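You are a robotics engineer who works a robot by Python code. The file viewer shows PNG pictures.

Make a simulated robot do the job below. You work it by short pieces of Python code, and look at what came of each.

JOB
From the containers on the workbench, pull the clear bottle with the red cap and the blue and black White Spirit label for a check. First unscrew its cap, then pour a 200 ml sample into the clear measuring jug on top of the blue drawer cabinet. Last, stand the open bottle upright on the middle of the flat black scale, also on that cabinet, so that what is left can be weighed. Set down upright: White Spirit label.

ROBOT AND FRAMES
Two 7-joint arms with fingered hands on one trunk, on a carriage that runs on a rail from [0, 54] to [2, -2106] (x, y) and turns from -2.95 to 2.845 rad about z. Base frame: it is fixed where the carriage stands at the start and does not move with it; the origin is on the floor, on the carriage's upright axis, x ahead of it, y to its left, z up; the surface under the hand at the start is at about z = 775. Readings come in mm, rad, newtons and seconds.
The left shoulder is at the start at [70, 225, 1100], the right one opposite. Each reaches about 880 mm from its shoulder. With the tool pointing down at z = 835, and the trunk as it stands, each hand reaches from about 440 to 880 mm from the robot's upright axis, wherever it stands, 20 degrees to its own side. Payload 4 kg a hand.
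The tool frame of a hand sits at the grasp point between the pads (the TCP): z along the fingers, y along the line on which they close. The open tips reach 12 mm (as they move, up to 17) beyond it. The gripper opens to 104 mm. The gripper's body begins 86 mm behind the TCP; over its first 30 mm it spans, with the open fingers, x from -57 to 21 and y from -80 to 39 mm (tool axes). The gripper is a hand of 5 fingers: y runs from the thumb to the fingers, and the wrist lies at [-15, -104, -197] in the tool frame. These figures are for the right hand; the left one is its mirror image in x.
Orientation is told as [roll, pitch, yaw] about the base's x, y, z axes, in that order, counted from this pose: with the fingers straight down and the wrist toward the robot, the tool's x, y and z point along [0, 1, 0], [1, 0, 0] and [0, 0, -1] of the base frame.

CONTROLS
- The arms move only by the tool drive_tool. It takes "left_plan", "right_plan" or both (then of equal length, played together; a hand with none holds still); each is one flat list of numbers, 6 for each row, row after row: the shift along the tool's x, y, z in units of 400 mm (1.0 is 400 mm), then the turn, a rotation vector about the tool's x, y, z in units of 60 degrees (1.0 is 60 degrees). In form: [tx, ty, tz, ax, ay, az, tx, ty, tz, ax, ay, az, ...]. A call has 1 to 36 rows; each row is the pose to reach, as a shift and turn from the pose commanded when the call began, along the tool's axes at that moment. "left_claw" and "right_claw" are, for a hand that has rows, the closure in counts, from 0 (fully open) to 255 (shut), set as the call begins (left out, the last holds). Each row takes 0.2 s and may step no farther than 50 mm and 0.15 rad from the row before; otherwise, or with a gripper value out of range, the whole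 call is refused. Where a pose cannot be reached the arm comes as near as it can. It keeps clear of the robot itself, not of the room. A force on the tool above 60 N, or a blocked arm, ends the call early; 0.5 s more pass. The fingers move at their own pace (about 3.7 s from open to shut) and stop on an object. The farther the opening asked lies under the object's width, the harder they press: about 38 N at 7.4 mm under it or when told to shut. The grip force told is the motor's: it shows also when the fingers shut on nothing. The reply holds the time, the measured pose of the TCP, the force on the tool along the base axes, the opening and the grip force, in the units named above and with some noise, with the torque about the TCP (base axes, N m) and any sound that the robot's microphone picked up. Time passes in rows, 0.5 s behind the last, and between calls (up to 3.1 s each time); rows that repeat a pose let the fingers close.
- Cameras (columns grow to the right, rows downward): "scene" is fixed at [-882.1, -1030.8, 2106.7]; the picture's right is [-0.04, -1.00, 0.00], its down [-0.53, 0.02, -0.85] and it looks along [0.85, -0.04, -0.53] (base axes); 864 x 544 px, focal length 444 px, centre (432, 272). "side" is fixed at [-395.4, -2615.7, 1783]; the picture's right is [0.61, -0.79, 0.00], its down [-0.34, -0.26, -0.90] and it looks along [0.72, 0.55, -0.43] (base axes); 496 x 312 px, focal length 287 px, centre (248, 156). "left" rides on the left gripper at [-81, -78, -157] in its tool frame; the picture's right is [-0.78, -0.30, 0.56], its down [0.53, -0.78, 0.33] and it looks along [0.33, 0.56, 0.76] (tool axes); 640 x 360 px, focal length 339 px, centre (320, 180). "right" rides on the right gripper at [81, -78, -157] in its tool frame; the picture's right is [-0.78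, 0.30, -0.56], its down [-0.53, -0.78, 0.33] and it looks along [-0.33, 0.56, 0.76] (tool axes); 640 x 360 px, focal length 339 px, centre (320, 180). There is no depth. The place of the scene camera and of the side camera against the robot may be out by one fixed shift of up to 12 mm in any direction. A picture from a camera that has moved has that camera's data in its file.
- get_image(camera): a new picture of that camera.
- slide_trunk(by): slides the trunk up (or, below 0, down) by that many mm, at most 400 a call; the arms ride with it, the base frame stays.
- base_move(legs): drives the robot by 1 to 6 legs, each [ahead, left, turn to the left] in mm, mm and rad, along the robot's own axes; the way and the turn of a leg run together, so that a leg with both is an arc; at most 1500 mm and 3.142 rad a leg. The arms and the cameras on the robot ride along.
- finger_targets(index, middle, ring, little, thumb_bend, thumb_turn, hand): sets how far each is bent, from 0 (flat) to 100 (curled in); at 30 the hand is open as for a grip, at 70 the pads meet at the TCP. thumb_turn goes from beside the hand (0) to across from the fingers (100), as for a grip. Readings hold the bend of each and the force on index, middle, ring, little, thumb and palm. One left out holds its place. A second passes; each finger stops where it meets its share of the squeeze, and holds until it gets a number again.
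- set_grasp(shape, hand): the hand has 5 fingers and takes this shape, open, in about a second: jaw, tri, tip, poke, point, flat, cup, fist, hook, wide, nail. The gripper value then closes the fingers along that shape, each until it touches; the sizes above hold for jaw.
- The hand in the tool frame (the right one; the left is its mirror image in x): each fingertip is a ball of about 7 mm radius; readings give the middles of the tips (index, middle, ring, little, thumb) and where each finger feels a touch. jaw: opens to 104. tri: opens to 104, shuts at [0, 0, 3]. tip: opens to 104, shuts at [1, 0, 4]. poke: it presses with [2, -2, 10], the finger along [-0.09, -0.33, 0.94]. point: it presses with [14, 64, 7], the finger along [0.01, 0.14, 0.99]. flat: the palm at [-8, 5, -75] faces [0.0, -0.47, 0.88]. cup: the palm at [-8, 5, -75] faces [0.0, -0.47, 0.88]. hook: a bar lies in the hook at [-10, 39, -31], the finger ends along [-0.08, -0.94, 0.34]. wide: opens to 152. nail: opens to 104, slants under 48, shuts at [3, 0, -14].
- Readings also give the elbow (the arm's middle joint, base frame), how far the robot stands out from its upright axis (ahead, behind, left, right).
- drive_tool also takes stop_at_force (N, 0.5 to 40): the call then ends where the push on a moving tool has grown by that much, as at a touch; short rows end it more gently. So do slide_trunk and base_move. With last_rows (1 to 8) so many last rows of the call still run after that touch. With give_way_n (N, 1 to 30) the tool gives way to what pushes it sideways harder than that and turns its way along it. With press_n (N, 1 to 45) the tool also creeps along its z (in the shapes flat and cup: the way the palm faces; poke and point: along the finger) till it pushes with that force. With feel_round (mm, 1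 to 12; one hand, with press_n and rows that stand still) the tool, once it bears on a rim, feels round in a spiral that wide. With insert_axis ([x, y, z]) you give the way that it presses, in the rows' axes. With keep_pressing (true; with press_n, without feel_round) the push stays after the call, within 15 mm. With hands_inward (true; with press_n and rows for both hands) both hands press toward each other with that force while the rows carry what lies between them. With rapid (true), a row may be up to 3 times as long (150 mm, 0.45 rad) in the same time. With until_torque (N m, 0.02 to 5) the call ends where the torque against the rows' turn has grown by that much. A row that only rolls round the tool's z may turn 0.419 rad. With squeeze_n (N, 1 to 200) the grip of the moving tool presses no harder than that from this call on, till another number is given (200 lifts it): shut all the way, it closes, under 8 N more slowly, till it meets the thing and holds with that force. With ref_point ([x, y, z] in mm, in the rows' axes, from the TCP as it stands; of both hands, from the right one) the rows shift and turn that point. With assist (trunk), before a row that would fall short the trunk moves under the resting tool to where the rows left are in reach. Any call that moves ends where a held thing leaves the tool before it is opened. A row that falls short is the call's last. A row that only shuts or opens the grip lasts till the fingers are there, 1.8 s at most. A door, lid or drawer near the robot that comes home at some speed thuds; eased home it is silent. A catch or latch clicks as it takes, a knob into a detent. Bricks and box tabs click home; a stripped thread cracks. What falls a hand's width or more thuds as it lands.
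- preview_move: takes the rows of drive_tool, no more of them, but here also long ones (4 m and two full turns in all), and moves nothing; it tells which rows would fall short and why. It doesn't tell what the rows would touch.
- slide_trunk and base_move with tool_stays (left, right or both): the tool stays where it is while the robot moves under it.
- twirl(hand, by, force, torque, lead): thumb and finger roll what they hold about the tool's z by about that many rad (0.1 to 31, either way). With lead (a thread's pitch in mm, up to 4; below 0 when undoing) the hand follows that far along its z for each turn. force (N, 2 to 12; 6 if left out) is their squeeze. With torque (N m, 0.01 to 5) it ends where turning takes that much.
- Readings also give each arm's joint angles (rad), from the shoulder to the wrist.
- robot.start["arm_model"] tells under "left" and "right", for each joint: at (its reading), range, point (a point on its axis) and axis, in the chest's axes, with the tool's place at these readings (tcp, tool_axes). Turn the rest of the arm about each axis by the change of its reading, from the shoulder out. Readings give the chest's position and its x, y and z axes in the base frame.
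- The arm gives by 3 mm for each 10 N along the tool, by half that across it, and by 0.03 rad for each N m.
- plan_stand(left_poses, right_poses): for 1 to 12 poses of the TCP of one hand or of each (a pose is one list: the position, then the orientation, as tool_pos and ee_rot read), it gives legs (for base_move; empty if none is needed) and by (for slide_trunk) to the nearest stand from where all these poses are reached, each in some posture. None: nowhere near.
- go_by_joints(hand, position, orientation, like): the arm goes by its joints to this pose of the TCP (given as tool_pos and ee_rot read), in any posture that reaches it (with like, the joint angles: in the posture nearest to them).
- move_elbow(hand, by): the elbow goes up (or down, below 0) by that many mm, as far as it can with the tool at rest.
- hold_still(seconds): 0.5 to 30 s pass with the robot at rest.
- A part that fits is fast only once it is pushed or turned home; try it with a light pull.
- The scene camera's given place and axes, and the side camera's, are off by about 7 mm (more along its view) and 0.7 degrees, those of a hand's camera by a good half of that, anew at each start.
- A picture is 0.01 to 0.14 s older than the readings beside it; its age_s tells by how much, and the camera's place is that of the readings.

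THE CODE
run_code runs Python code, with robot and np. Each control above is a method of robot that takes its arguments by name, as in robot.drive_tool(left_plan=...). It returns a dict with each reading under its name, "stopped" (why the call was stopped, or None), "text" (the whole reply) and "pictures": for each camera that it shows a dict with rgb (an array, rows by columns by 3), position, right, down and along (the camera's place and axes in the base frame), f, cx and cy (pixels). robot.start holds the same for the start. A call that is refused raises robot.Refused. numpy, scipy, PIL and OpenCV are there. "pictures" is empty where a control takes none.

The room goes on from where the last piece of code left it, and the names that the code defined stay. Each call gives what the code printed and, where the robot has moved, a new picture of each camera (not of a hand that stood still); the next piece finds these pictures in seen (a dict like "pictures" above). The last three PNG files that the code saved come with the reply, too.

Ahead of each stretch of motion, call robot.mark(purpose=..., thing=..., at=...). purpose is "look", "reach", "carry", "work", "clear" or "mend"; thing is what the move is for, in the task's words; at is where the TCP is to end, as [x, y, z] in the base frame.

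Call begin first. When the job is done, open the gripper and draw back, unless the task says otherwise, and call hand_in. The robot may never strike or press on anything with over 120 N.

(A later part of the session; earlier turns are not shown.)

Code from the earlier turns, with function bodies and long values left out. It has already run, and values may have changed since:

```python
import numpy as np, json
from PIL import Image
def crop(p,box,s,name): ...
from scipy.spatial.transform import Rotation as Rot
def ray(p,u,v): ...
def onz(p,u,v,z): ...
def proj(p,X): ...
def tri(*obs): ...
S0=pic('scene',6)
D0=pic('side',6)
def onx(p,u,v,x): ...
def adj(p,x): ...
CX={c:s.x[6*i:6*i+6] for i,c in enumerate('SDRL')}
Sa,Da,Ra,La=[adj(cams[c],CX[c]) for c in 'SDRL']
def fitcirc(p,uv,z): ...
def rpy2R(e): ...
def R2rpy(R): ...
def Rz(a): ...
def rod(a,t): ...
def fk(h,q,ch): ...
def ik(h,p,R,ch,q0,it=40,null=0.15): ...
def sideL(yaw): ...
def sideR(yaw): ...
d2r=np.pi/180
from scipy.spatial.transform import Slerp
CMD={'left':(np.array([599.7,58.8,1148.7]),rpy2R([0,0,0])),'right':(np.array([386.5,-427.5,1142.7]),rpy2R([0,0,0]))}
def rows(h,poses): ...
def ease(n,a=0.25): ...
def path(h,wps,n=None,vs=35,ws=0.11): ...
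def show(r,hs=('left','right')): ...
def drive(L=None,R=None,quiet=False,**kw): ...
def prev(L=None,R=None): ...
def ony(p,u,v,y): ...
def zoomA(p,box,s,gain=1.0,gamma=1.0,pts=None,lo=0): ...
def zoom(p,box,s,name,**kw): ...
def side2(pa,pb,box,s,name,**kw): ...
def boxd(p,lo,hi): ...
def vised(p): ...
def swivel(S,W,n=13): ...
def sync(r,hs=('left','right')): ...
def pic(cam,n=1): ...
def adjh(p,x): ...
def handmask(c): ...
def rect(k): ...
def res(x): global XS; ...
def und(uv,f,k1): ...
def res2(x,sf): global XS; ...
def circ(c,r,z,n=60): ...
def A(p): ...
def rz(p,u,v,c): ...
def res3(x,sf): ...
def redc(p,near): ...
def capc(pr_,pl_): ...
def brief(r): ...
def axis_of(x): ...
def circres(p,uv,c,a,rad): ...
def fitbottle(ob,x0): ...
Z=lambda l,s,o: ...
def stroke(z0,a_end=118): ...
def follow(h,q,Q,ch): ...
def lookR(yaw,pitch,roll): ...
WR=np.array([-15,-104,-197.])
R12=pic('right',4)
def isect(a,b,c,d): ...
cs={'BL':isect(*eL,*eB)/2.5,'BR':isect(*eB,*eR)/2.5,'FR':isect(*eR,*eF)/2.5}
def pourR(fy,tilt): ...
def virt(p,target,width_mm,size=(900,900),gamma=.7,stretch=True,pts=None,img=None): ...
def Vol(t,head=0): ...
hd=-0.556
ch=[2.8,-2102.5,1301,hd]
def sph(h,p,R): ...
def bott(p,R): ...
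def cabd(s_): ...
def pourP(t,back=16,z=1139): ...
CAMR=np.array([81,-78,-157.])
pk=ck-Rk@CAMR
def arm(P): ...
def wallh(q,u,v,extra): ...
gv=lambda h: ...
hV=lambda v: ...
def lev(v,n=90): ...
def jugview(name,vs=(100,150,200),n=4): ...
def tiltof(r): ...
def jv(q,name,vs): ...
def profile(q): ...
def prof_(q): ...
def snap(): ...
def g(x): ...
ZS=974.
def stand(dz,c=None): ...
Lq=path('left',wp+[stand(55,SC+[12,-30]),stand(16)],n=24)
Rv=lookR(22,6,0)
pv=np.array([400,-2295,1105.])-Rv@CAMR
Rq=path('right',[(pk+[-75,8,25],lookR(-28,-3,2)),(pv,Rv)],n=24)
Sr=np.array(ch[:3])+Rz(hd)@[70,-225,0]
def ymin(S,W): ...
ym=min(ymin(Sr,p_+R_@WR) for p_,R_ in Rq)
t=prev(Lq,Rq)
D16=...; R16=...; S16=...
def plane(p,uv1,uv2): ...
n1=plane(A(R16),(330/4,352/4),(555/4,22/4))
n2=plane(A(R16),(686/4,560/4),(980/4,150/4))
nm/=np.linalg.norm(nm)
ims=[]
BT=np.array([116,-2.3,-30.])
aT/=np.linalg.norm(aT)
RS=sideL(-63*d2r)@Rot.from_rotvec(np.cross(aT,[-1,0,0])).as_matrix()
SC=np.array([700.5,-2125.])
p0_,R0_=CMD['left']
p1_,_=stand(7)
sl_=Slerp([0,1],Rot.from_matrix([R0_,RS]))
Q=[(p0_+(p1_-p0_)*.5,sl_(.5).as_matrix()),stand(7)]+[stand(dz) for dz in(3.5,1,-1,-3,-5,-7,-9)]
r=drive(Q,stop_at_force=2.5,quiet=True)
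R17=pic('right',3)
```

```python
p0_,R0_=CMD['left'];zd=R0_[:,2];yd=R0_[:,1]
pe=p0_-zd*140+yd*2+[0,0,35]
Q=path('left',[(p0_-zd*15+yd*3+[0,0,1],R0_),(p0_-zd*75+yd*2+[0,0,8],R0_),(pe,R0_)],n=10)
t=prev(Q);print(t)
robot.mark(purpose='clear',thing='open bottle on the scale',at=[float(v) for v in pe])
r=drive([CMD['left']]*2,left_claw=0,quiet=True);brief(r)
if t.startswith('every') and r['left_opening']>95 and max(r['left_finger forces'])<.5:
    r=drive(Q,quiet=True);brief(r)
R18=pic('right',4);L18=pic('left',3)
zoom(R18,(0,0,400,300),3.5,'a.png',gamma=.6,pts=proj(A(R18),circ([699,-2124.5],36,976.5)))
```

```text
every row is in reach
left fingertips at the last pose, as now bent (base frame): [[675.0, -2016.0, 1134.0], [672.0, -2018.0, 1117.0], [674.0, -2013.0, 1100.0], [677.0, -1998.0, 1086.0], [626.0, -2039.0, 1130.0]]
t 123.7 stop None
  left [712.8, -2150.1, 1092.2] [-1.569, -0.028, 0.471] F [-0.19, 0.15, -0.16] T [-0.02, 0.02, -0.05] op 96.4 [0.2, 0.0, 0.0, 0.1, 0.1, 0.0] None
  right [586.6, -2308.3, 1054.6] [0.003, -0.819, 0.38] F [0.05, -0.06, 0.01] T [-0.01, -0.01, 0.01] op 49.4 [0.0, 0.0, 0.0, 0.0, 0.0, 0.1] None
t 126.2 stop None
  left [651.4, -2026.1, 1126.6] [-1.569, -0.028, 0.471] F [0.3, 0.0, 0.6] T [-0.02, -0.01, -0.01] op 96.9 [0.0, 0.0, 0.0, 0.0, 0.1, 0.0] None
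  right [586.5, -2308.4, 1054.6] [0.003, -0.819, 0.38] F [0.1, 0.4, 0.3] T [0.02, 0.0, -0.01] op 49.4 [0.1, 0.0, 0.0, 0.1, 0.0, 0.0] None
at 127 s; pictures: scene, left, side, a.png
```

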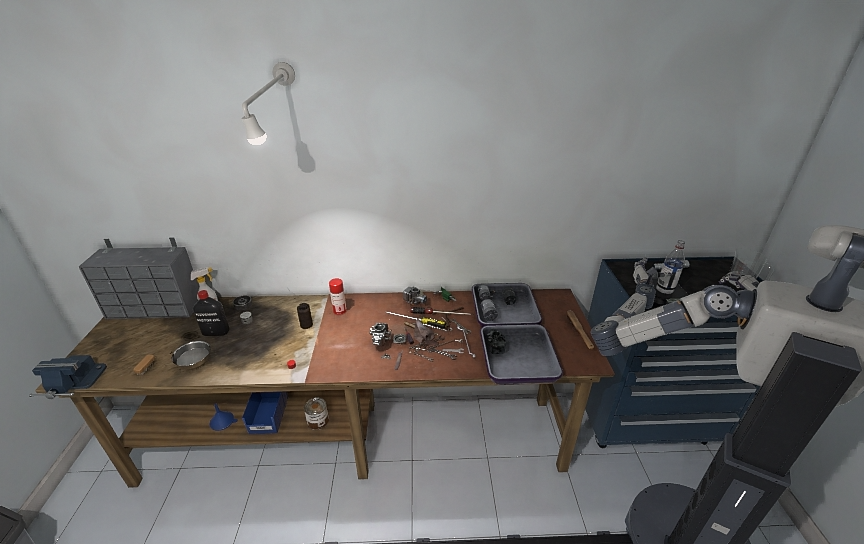

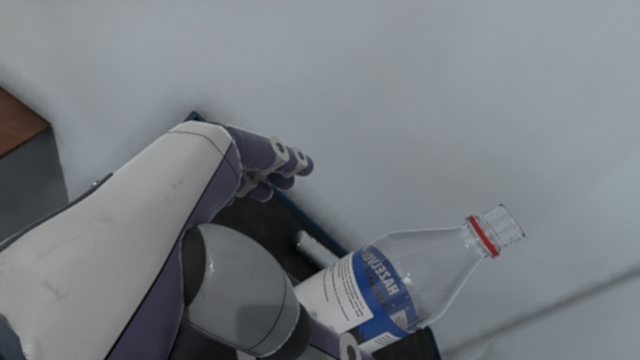

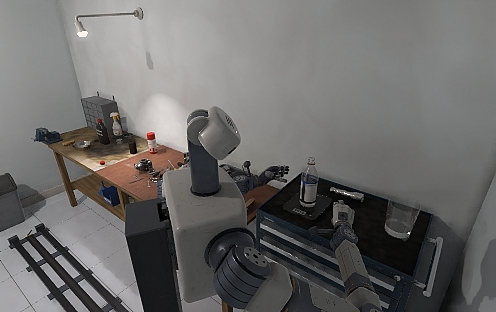

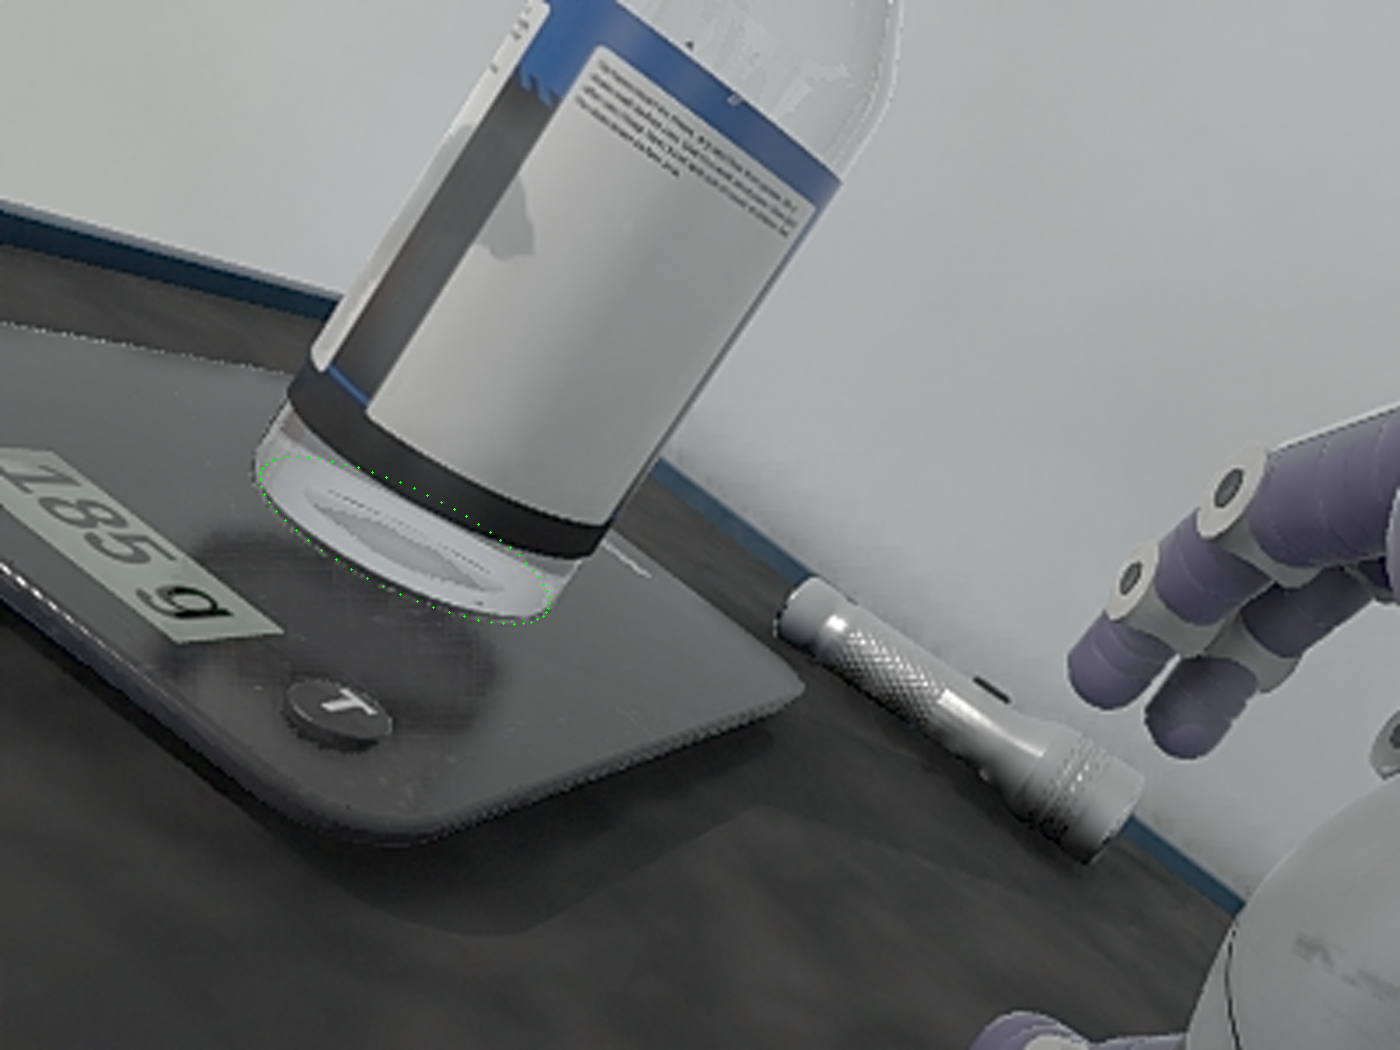

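```python
p0_,R0_=CMD['left'];p1_,R1_=CMD['right']
pe=np.array([610,-1955,1170.]);pr_=p1_+[-50,0,40]
Lq=path('left',[(pe,Rz(.3)@R0_)],n=6);Rq=path('right',[(pr_,R1_)],n=6)
t=prev(Lq,Rq);ym=ymin(Sr,pr_+R1_@WR);print(t,ym)
if t.startswith('every') and ym>-2660:
    robot.mark(purpose='clear',thing='open bottle on the scale',at=[float(v) for v in pe])
    r=drive(Lq,Rq,right_claw=0,quiet=True);brief(r)
S19=pic('scene',6);D19=pic('side',6)
Image.fromarray(np.vstack([zoomA(p_,(20,230,620,440),2.6,gamma=.75) for p_ in(S0,S19)])).save('a.png')
Image.fromarray(np.vstack([zoomA(p_,(250,150,450,270),5,gamma=.6) for p_ in(D0,D19)])).save('b.png')
```

```text
every row is in reach
left fingertips at the last pose, as now bent (base frame): [[655.0, -1916.0, 1177.0], [656.0, -1917.0, 1160.0], [655.0, -1913.0, 1143.0], [639.0, -1900.0, 1128.0], [570.0, -1998.0, 1168.0]]
right fingertips at the last pose, as now bent (base frame): [[555.0, -2291.0, 1115.0], [562.0, -2306.0, 1116.0], [504.0, -2348.0, 1128.0], [503.0, -2360.0, 1132.0], [517.0, -2315.0, 1069.0]] -2614.7291366858512
t 130.3 stop None
  left [612.0, -1954.4, 1169.8] [-1.571, -0.031, 0.769] F [-0.9, 0.2, 0.8] T [0.01, 0.0, 0.0] op 96.9 [0.0, 0.1, 0.0, 0.0, 0.0, 0.0] None
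  right [536.4, -2307.8, 1096.4] [0.003, -0.819, 0.38] F [0.5, -0.3, -0.6] T [0.04, 0.0, 0.01] op 97.8 [0.0, 0.0, 0.0, 0.1, 0.0, 0.0] None
at 131 s; pictures: scene, right, left, side, a.png, b.png
```

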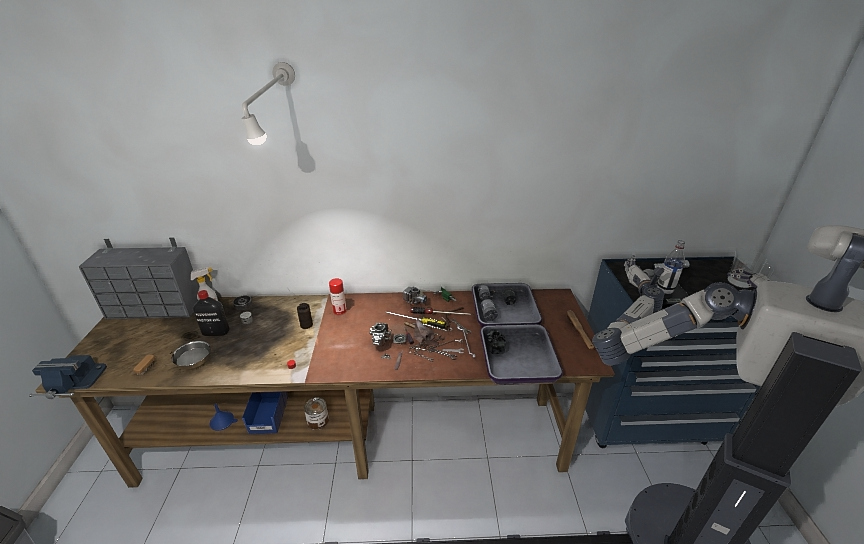

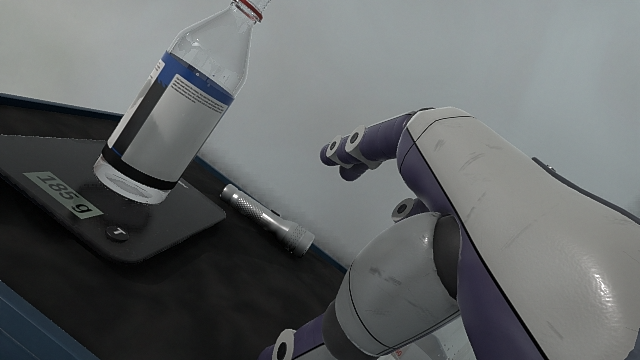

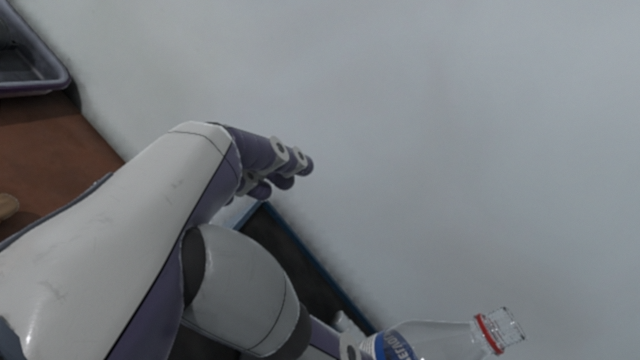

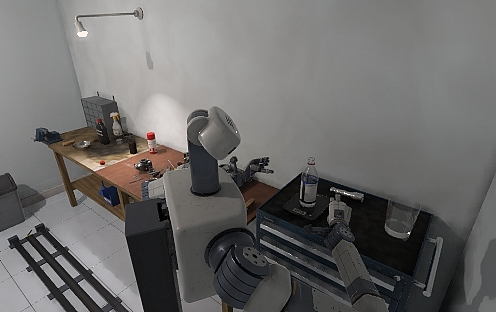

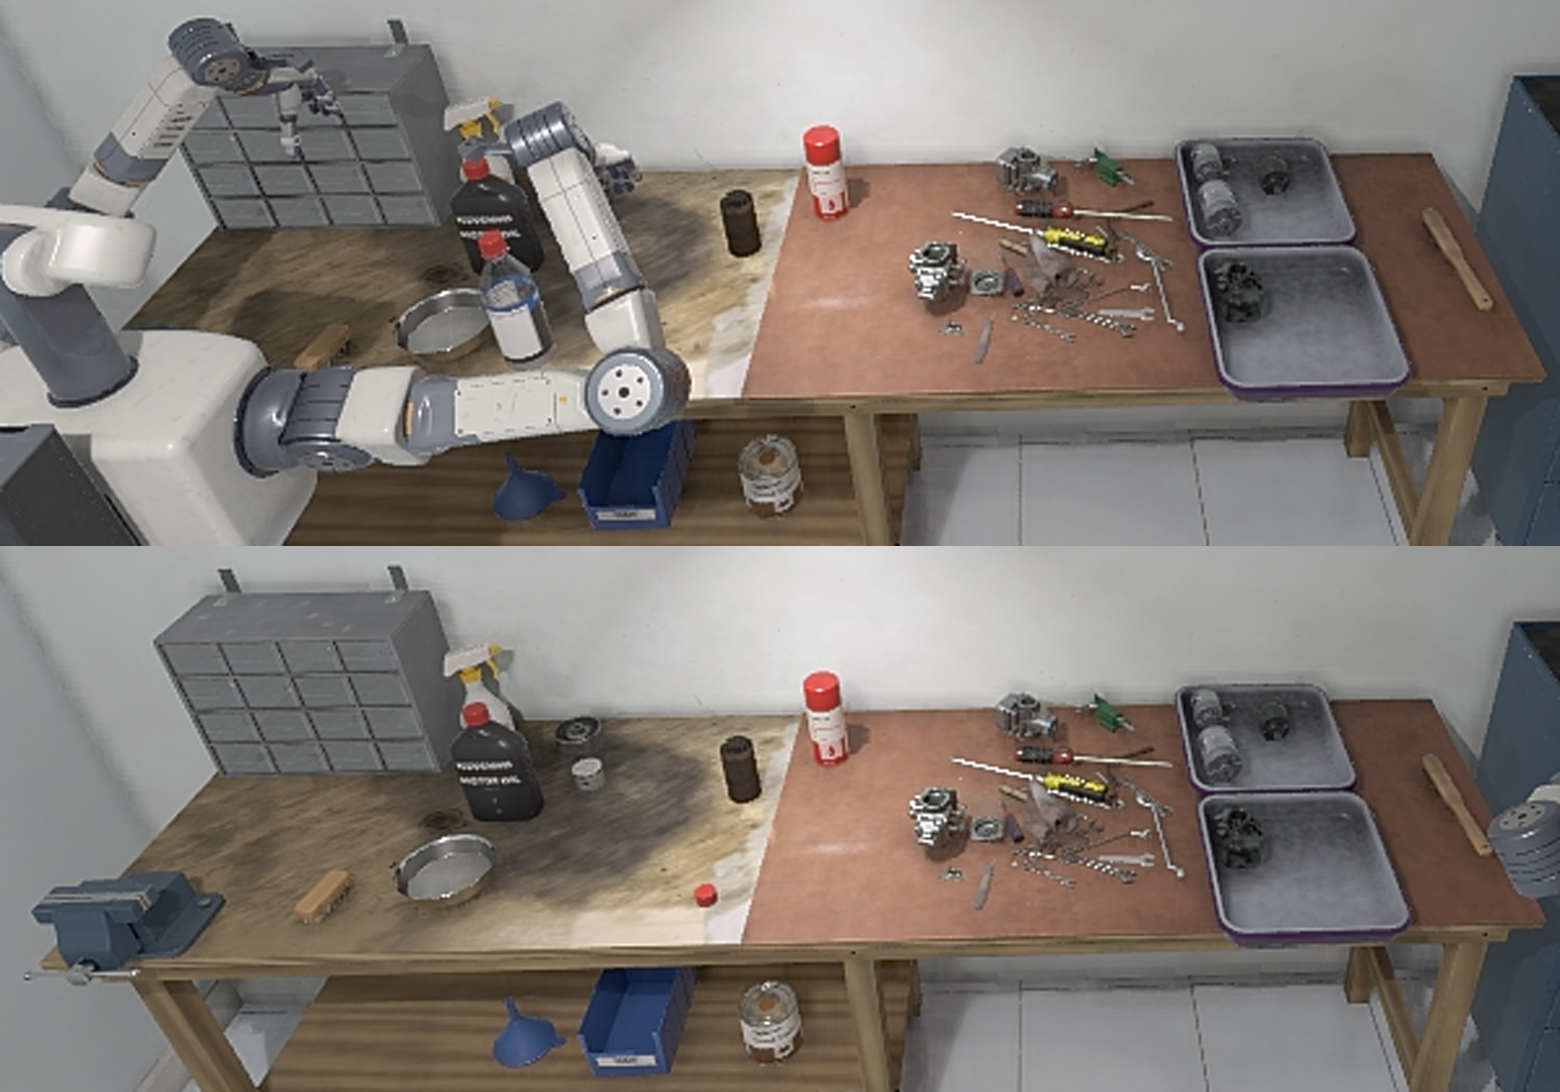

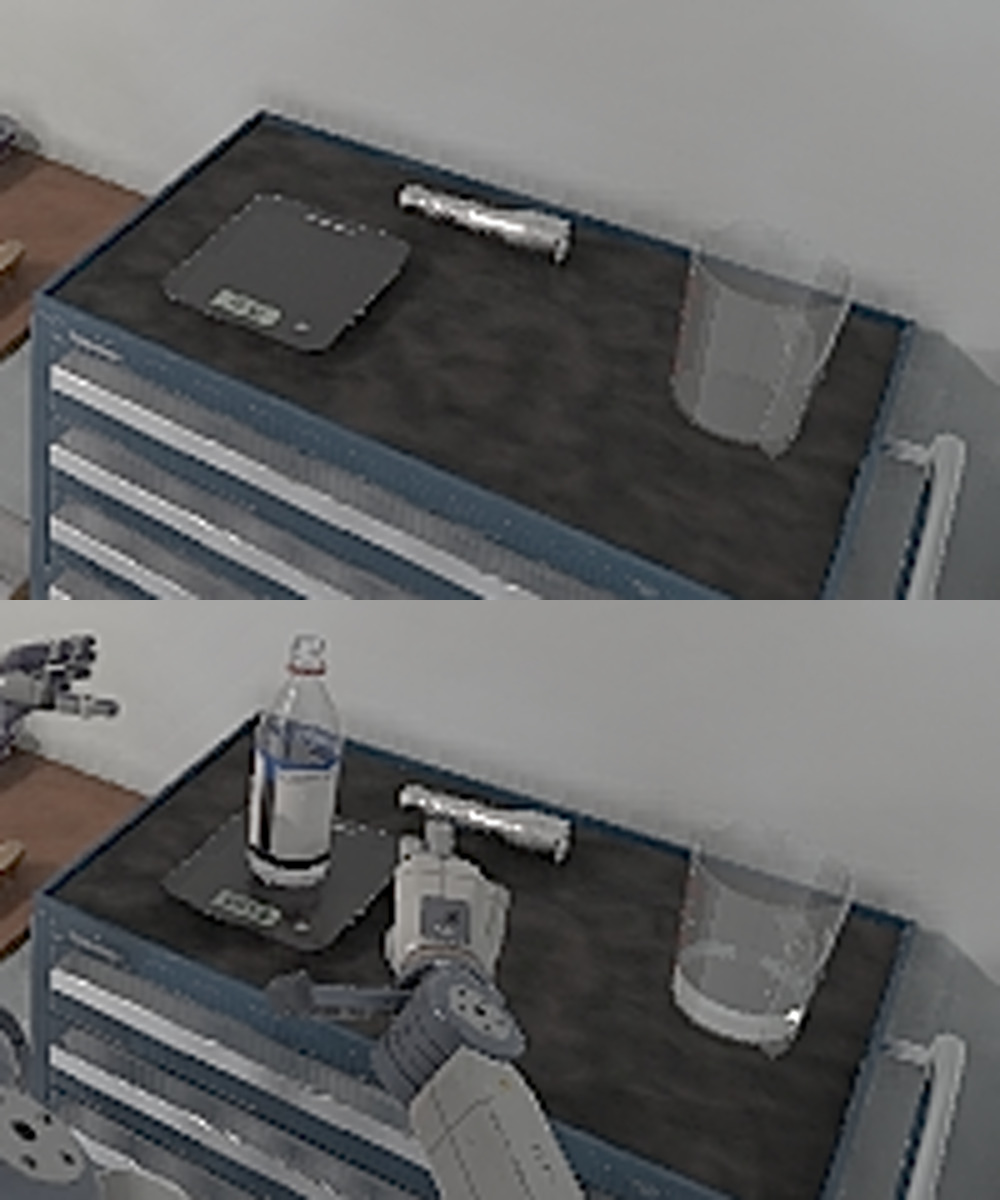

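Request:
hand_in()

```text
Handed in.
```

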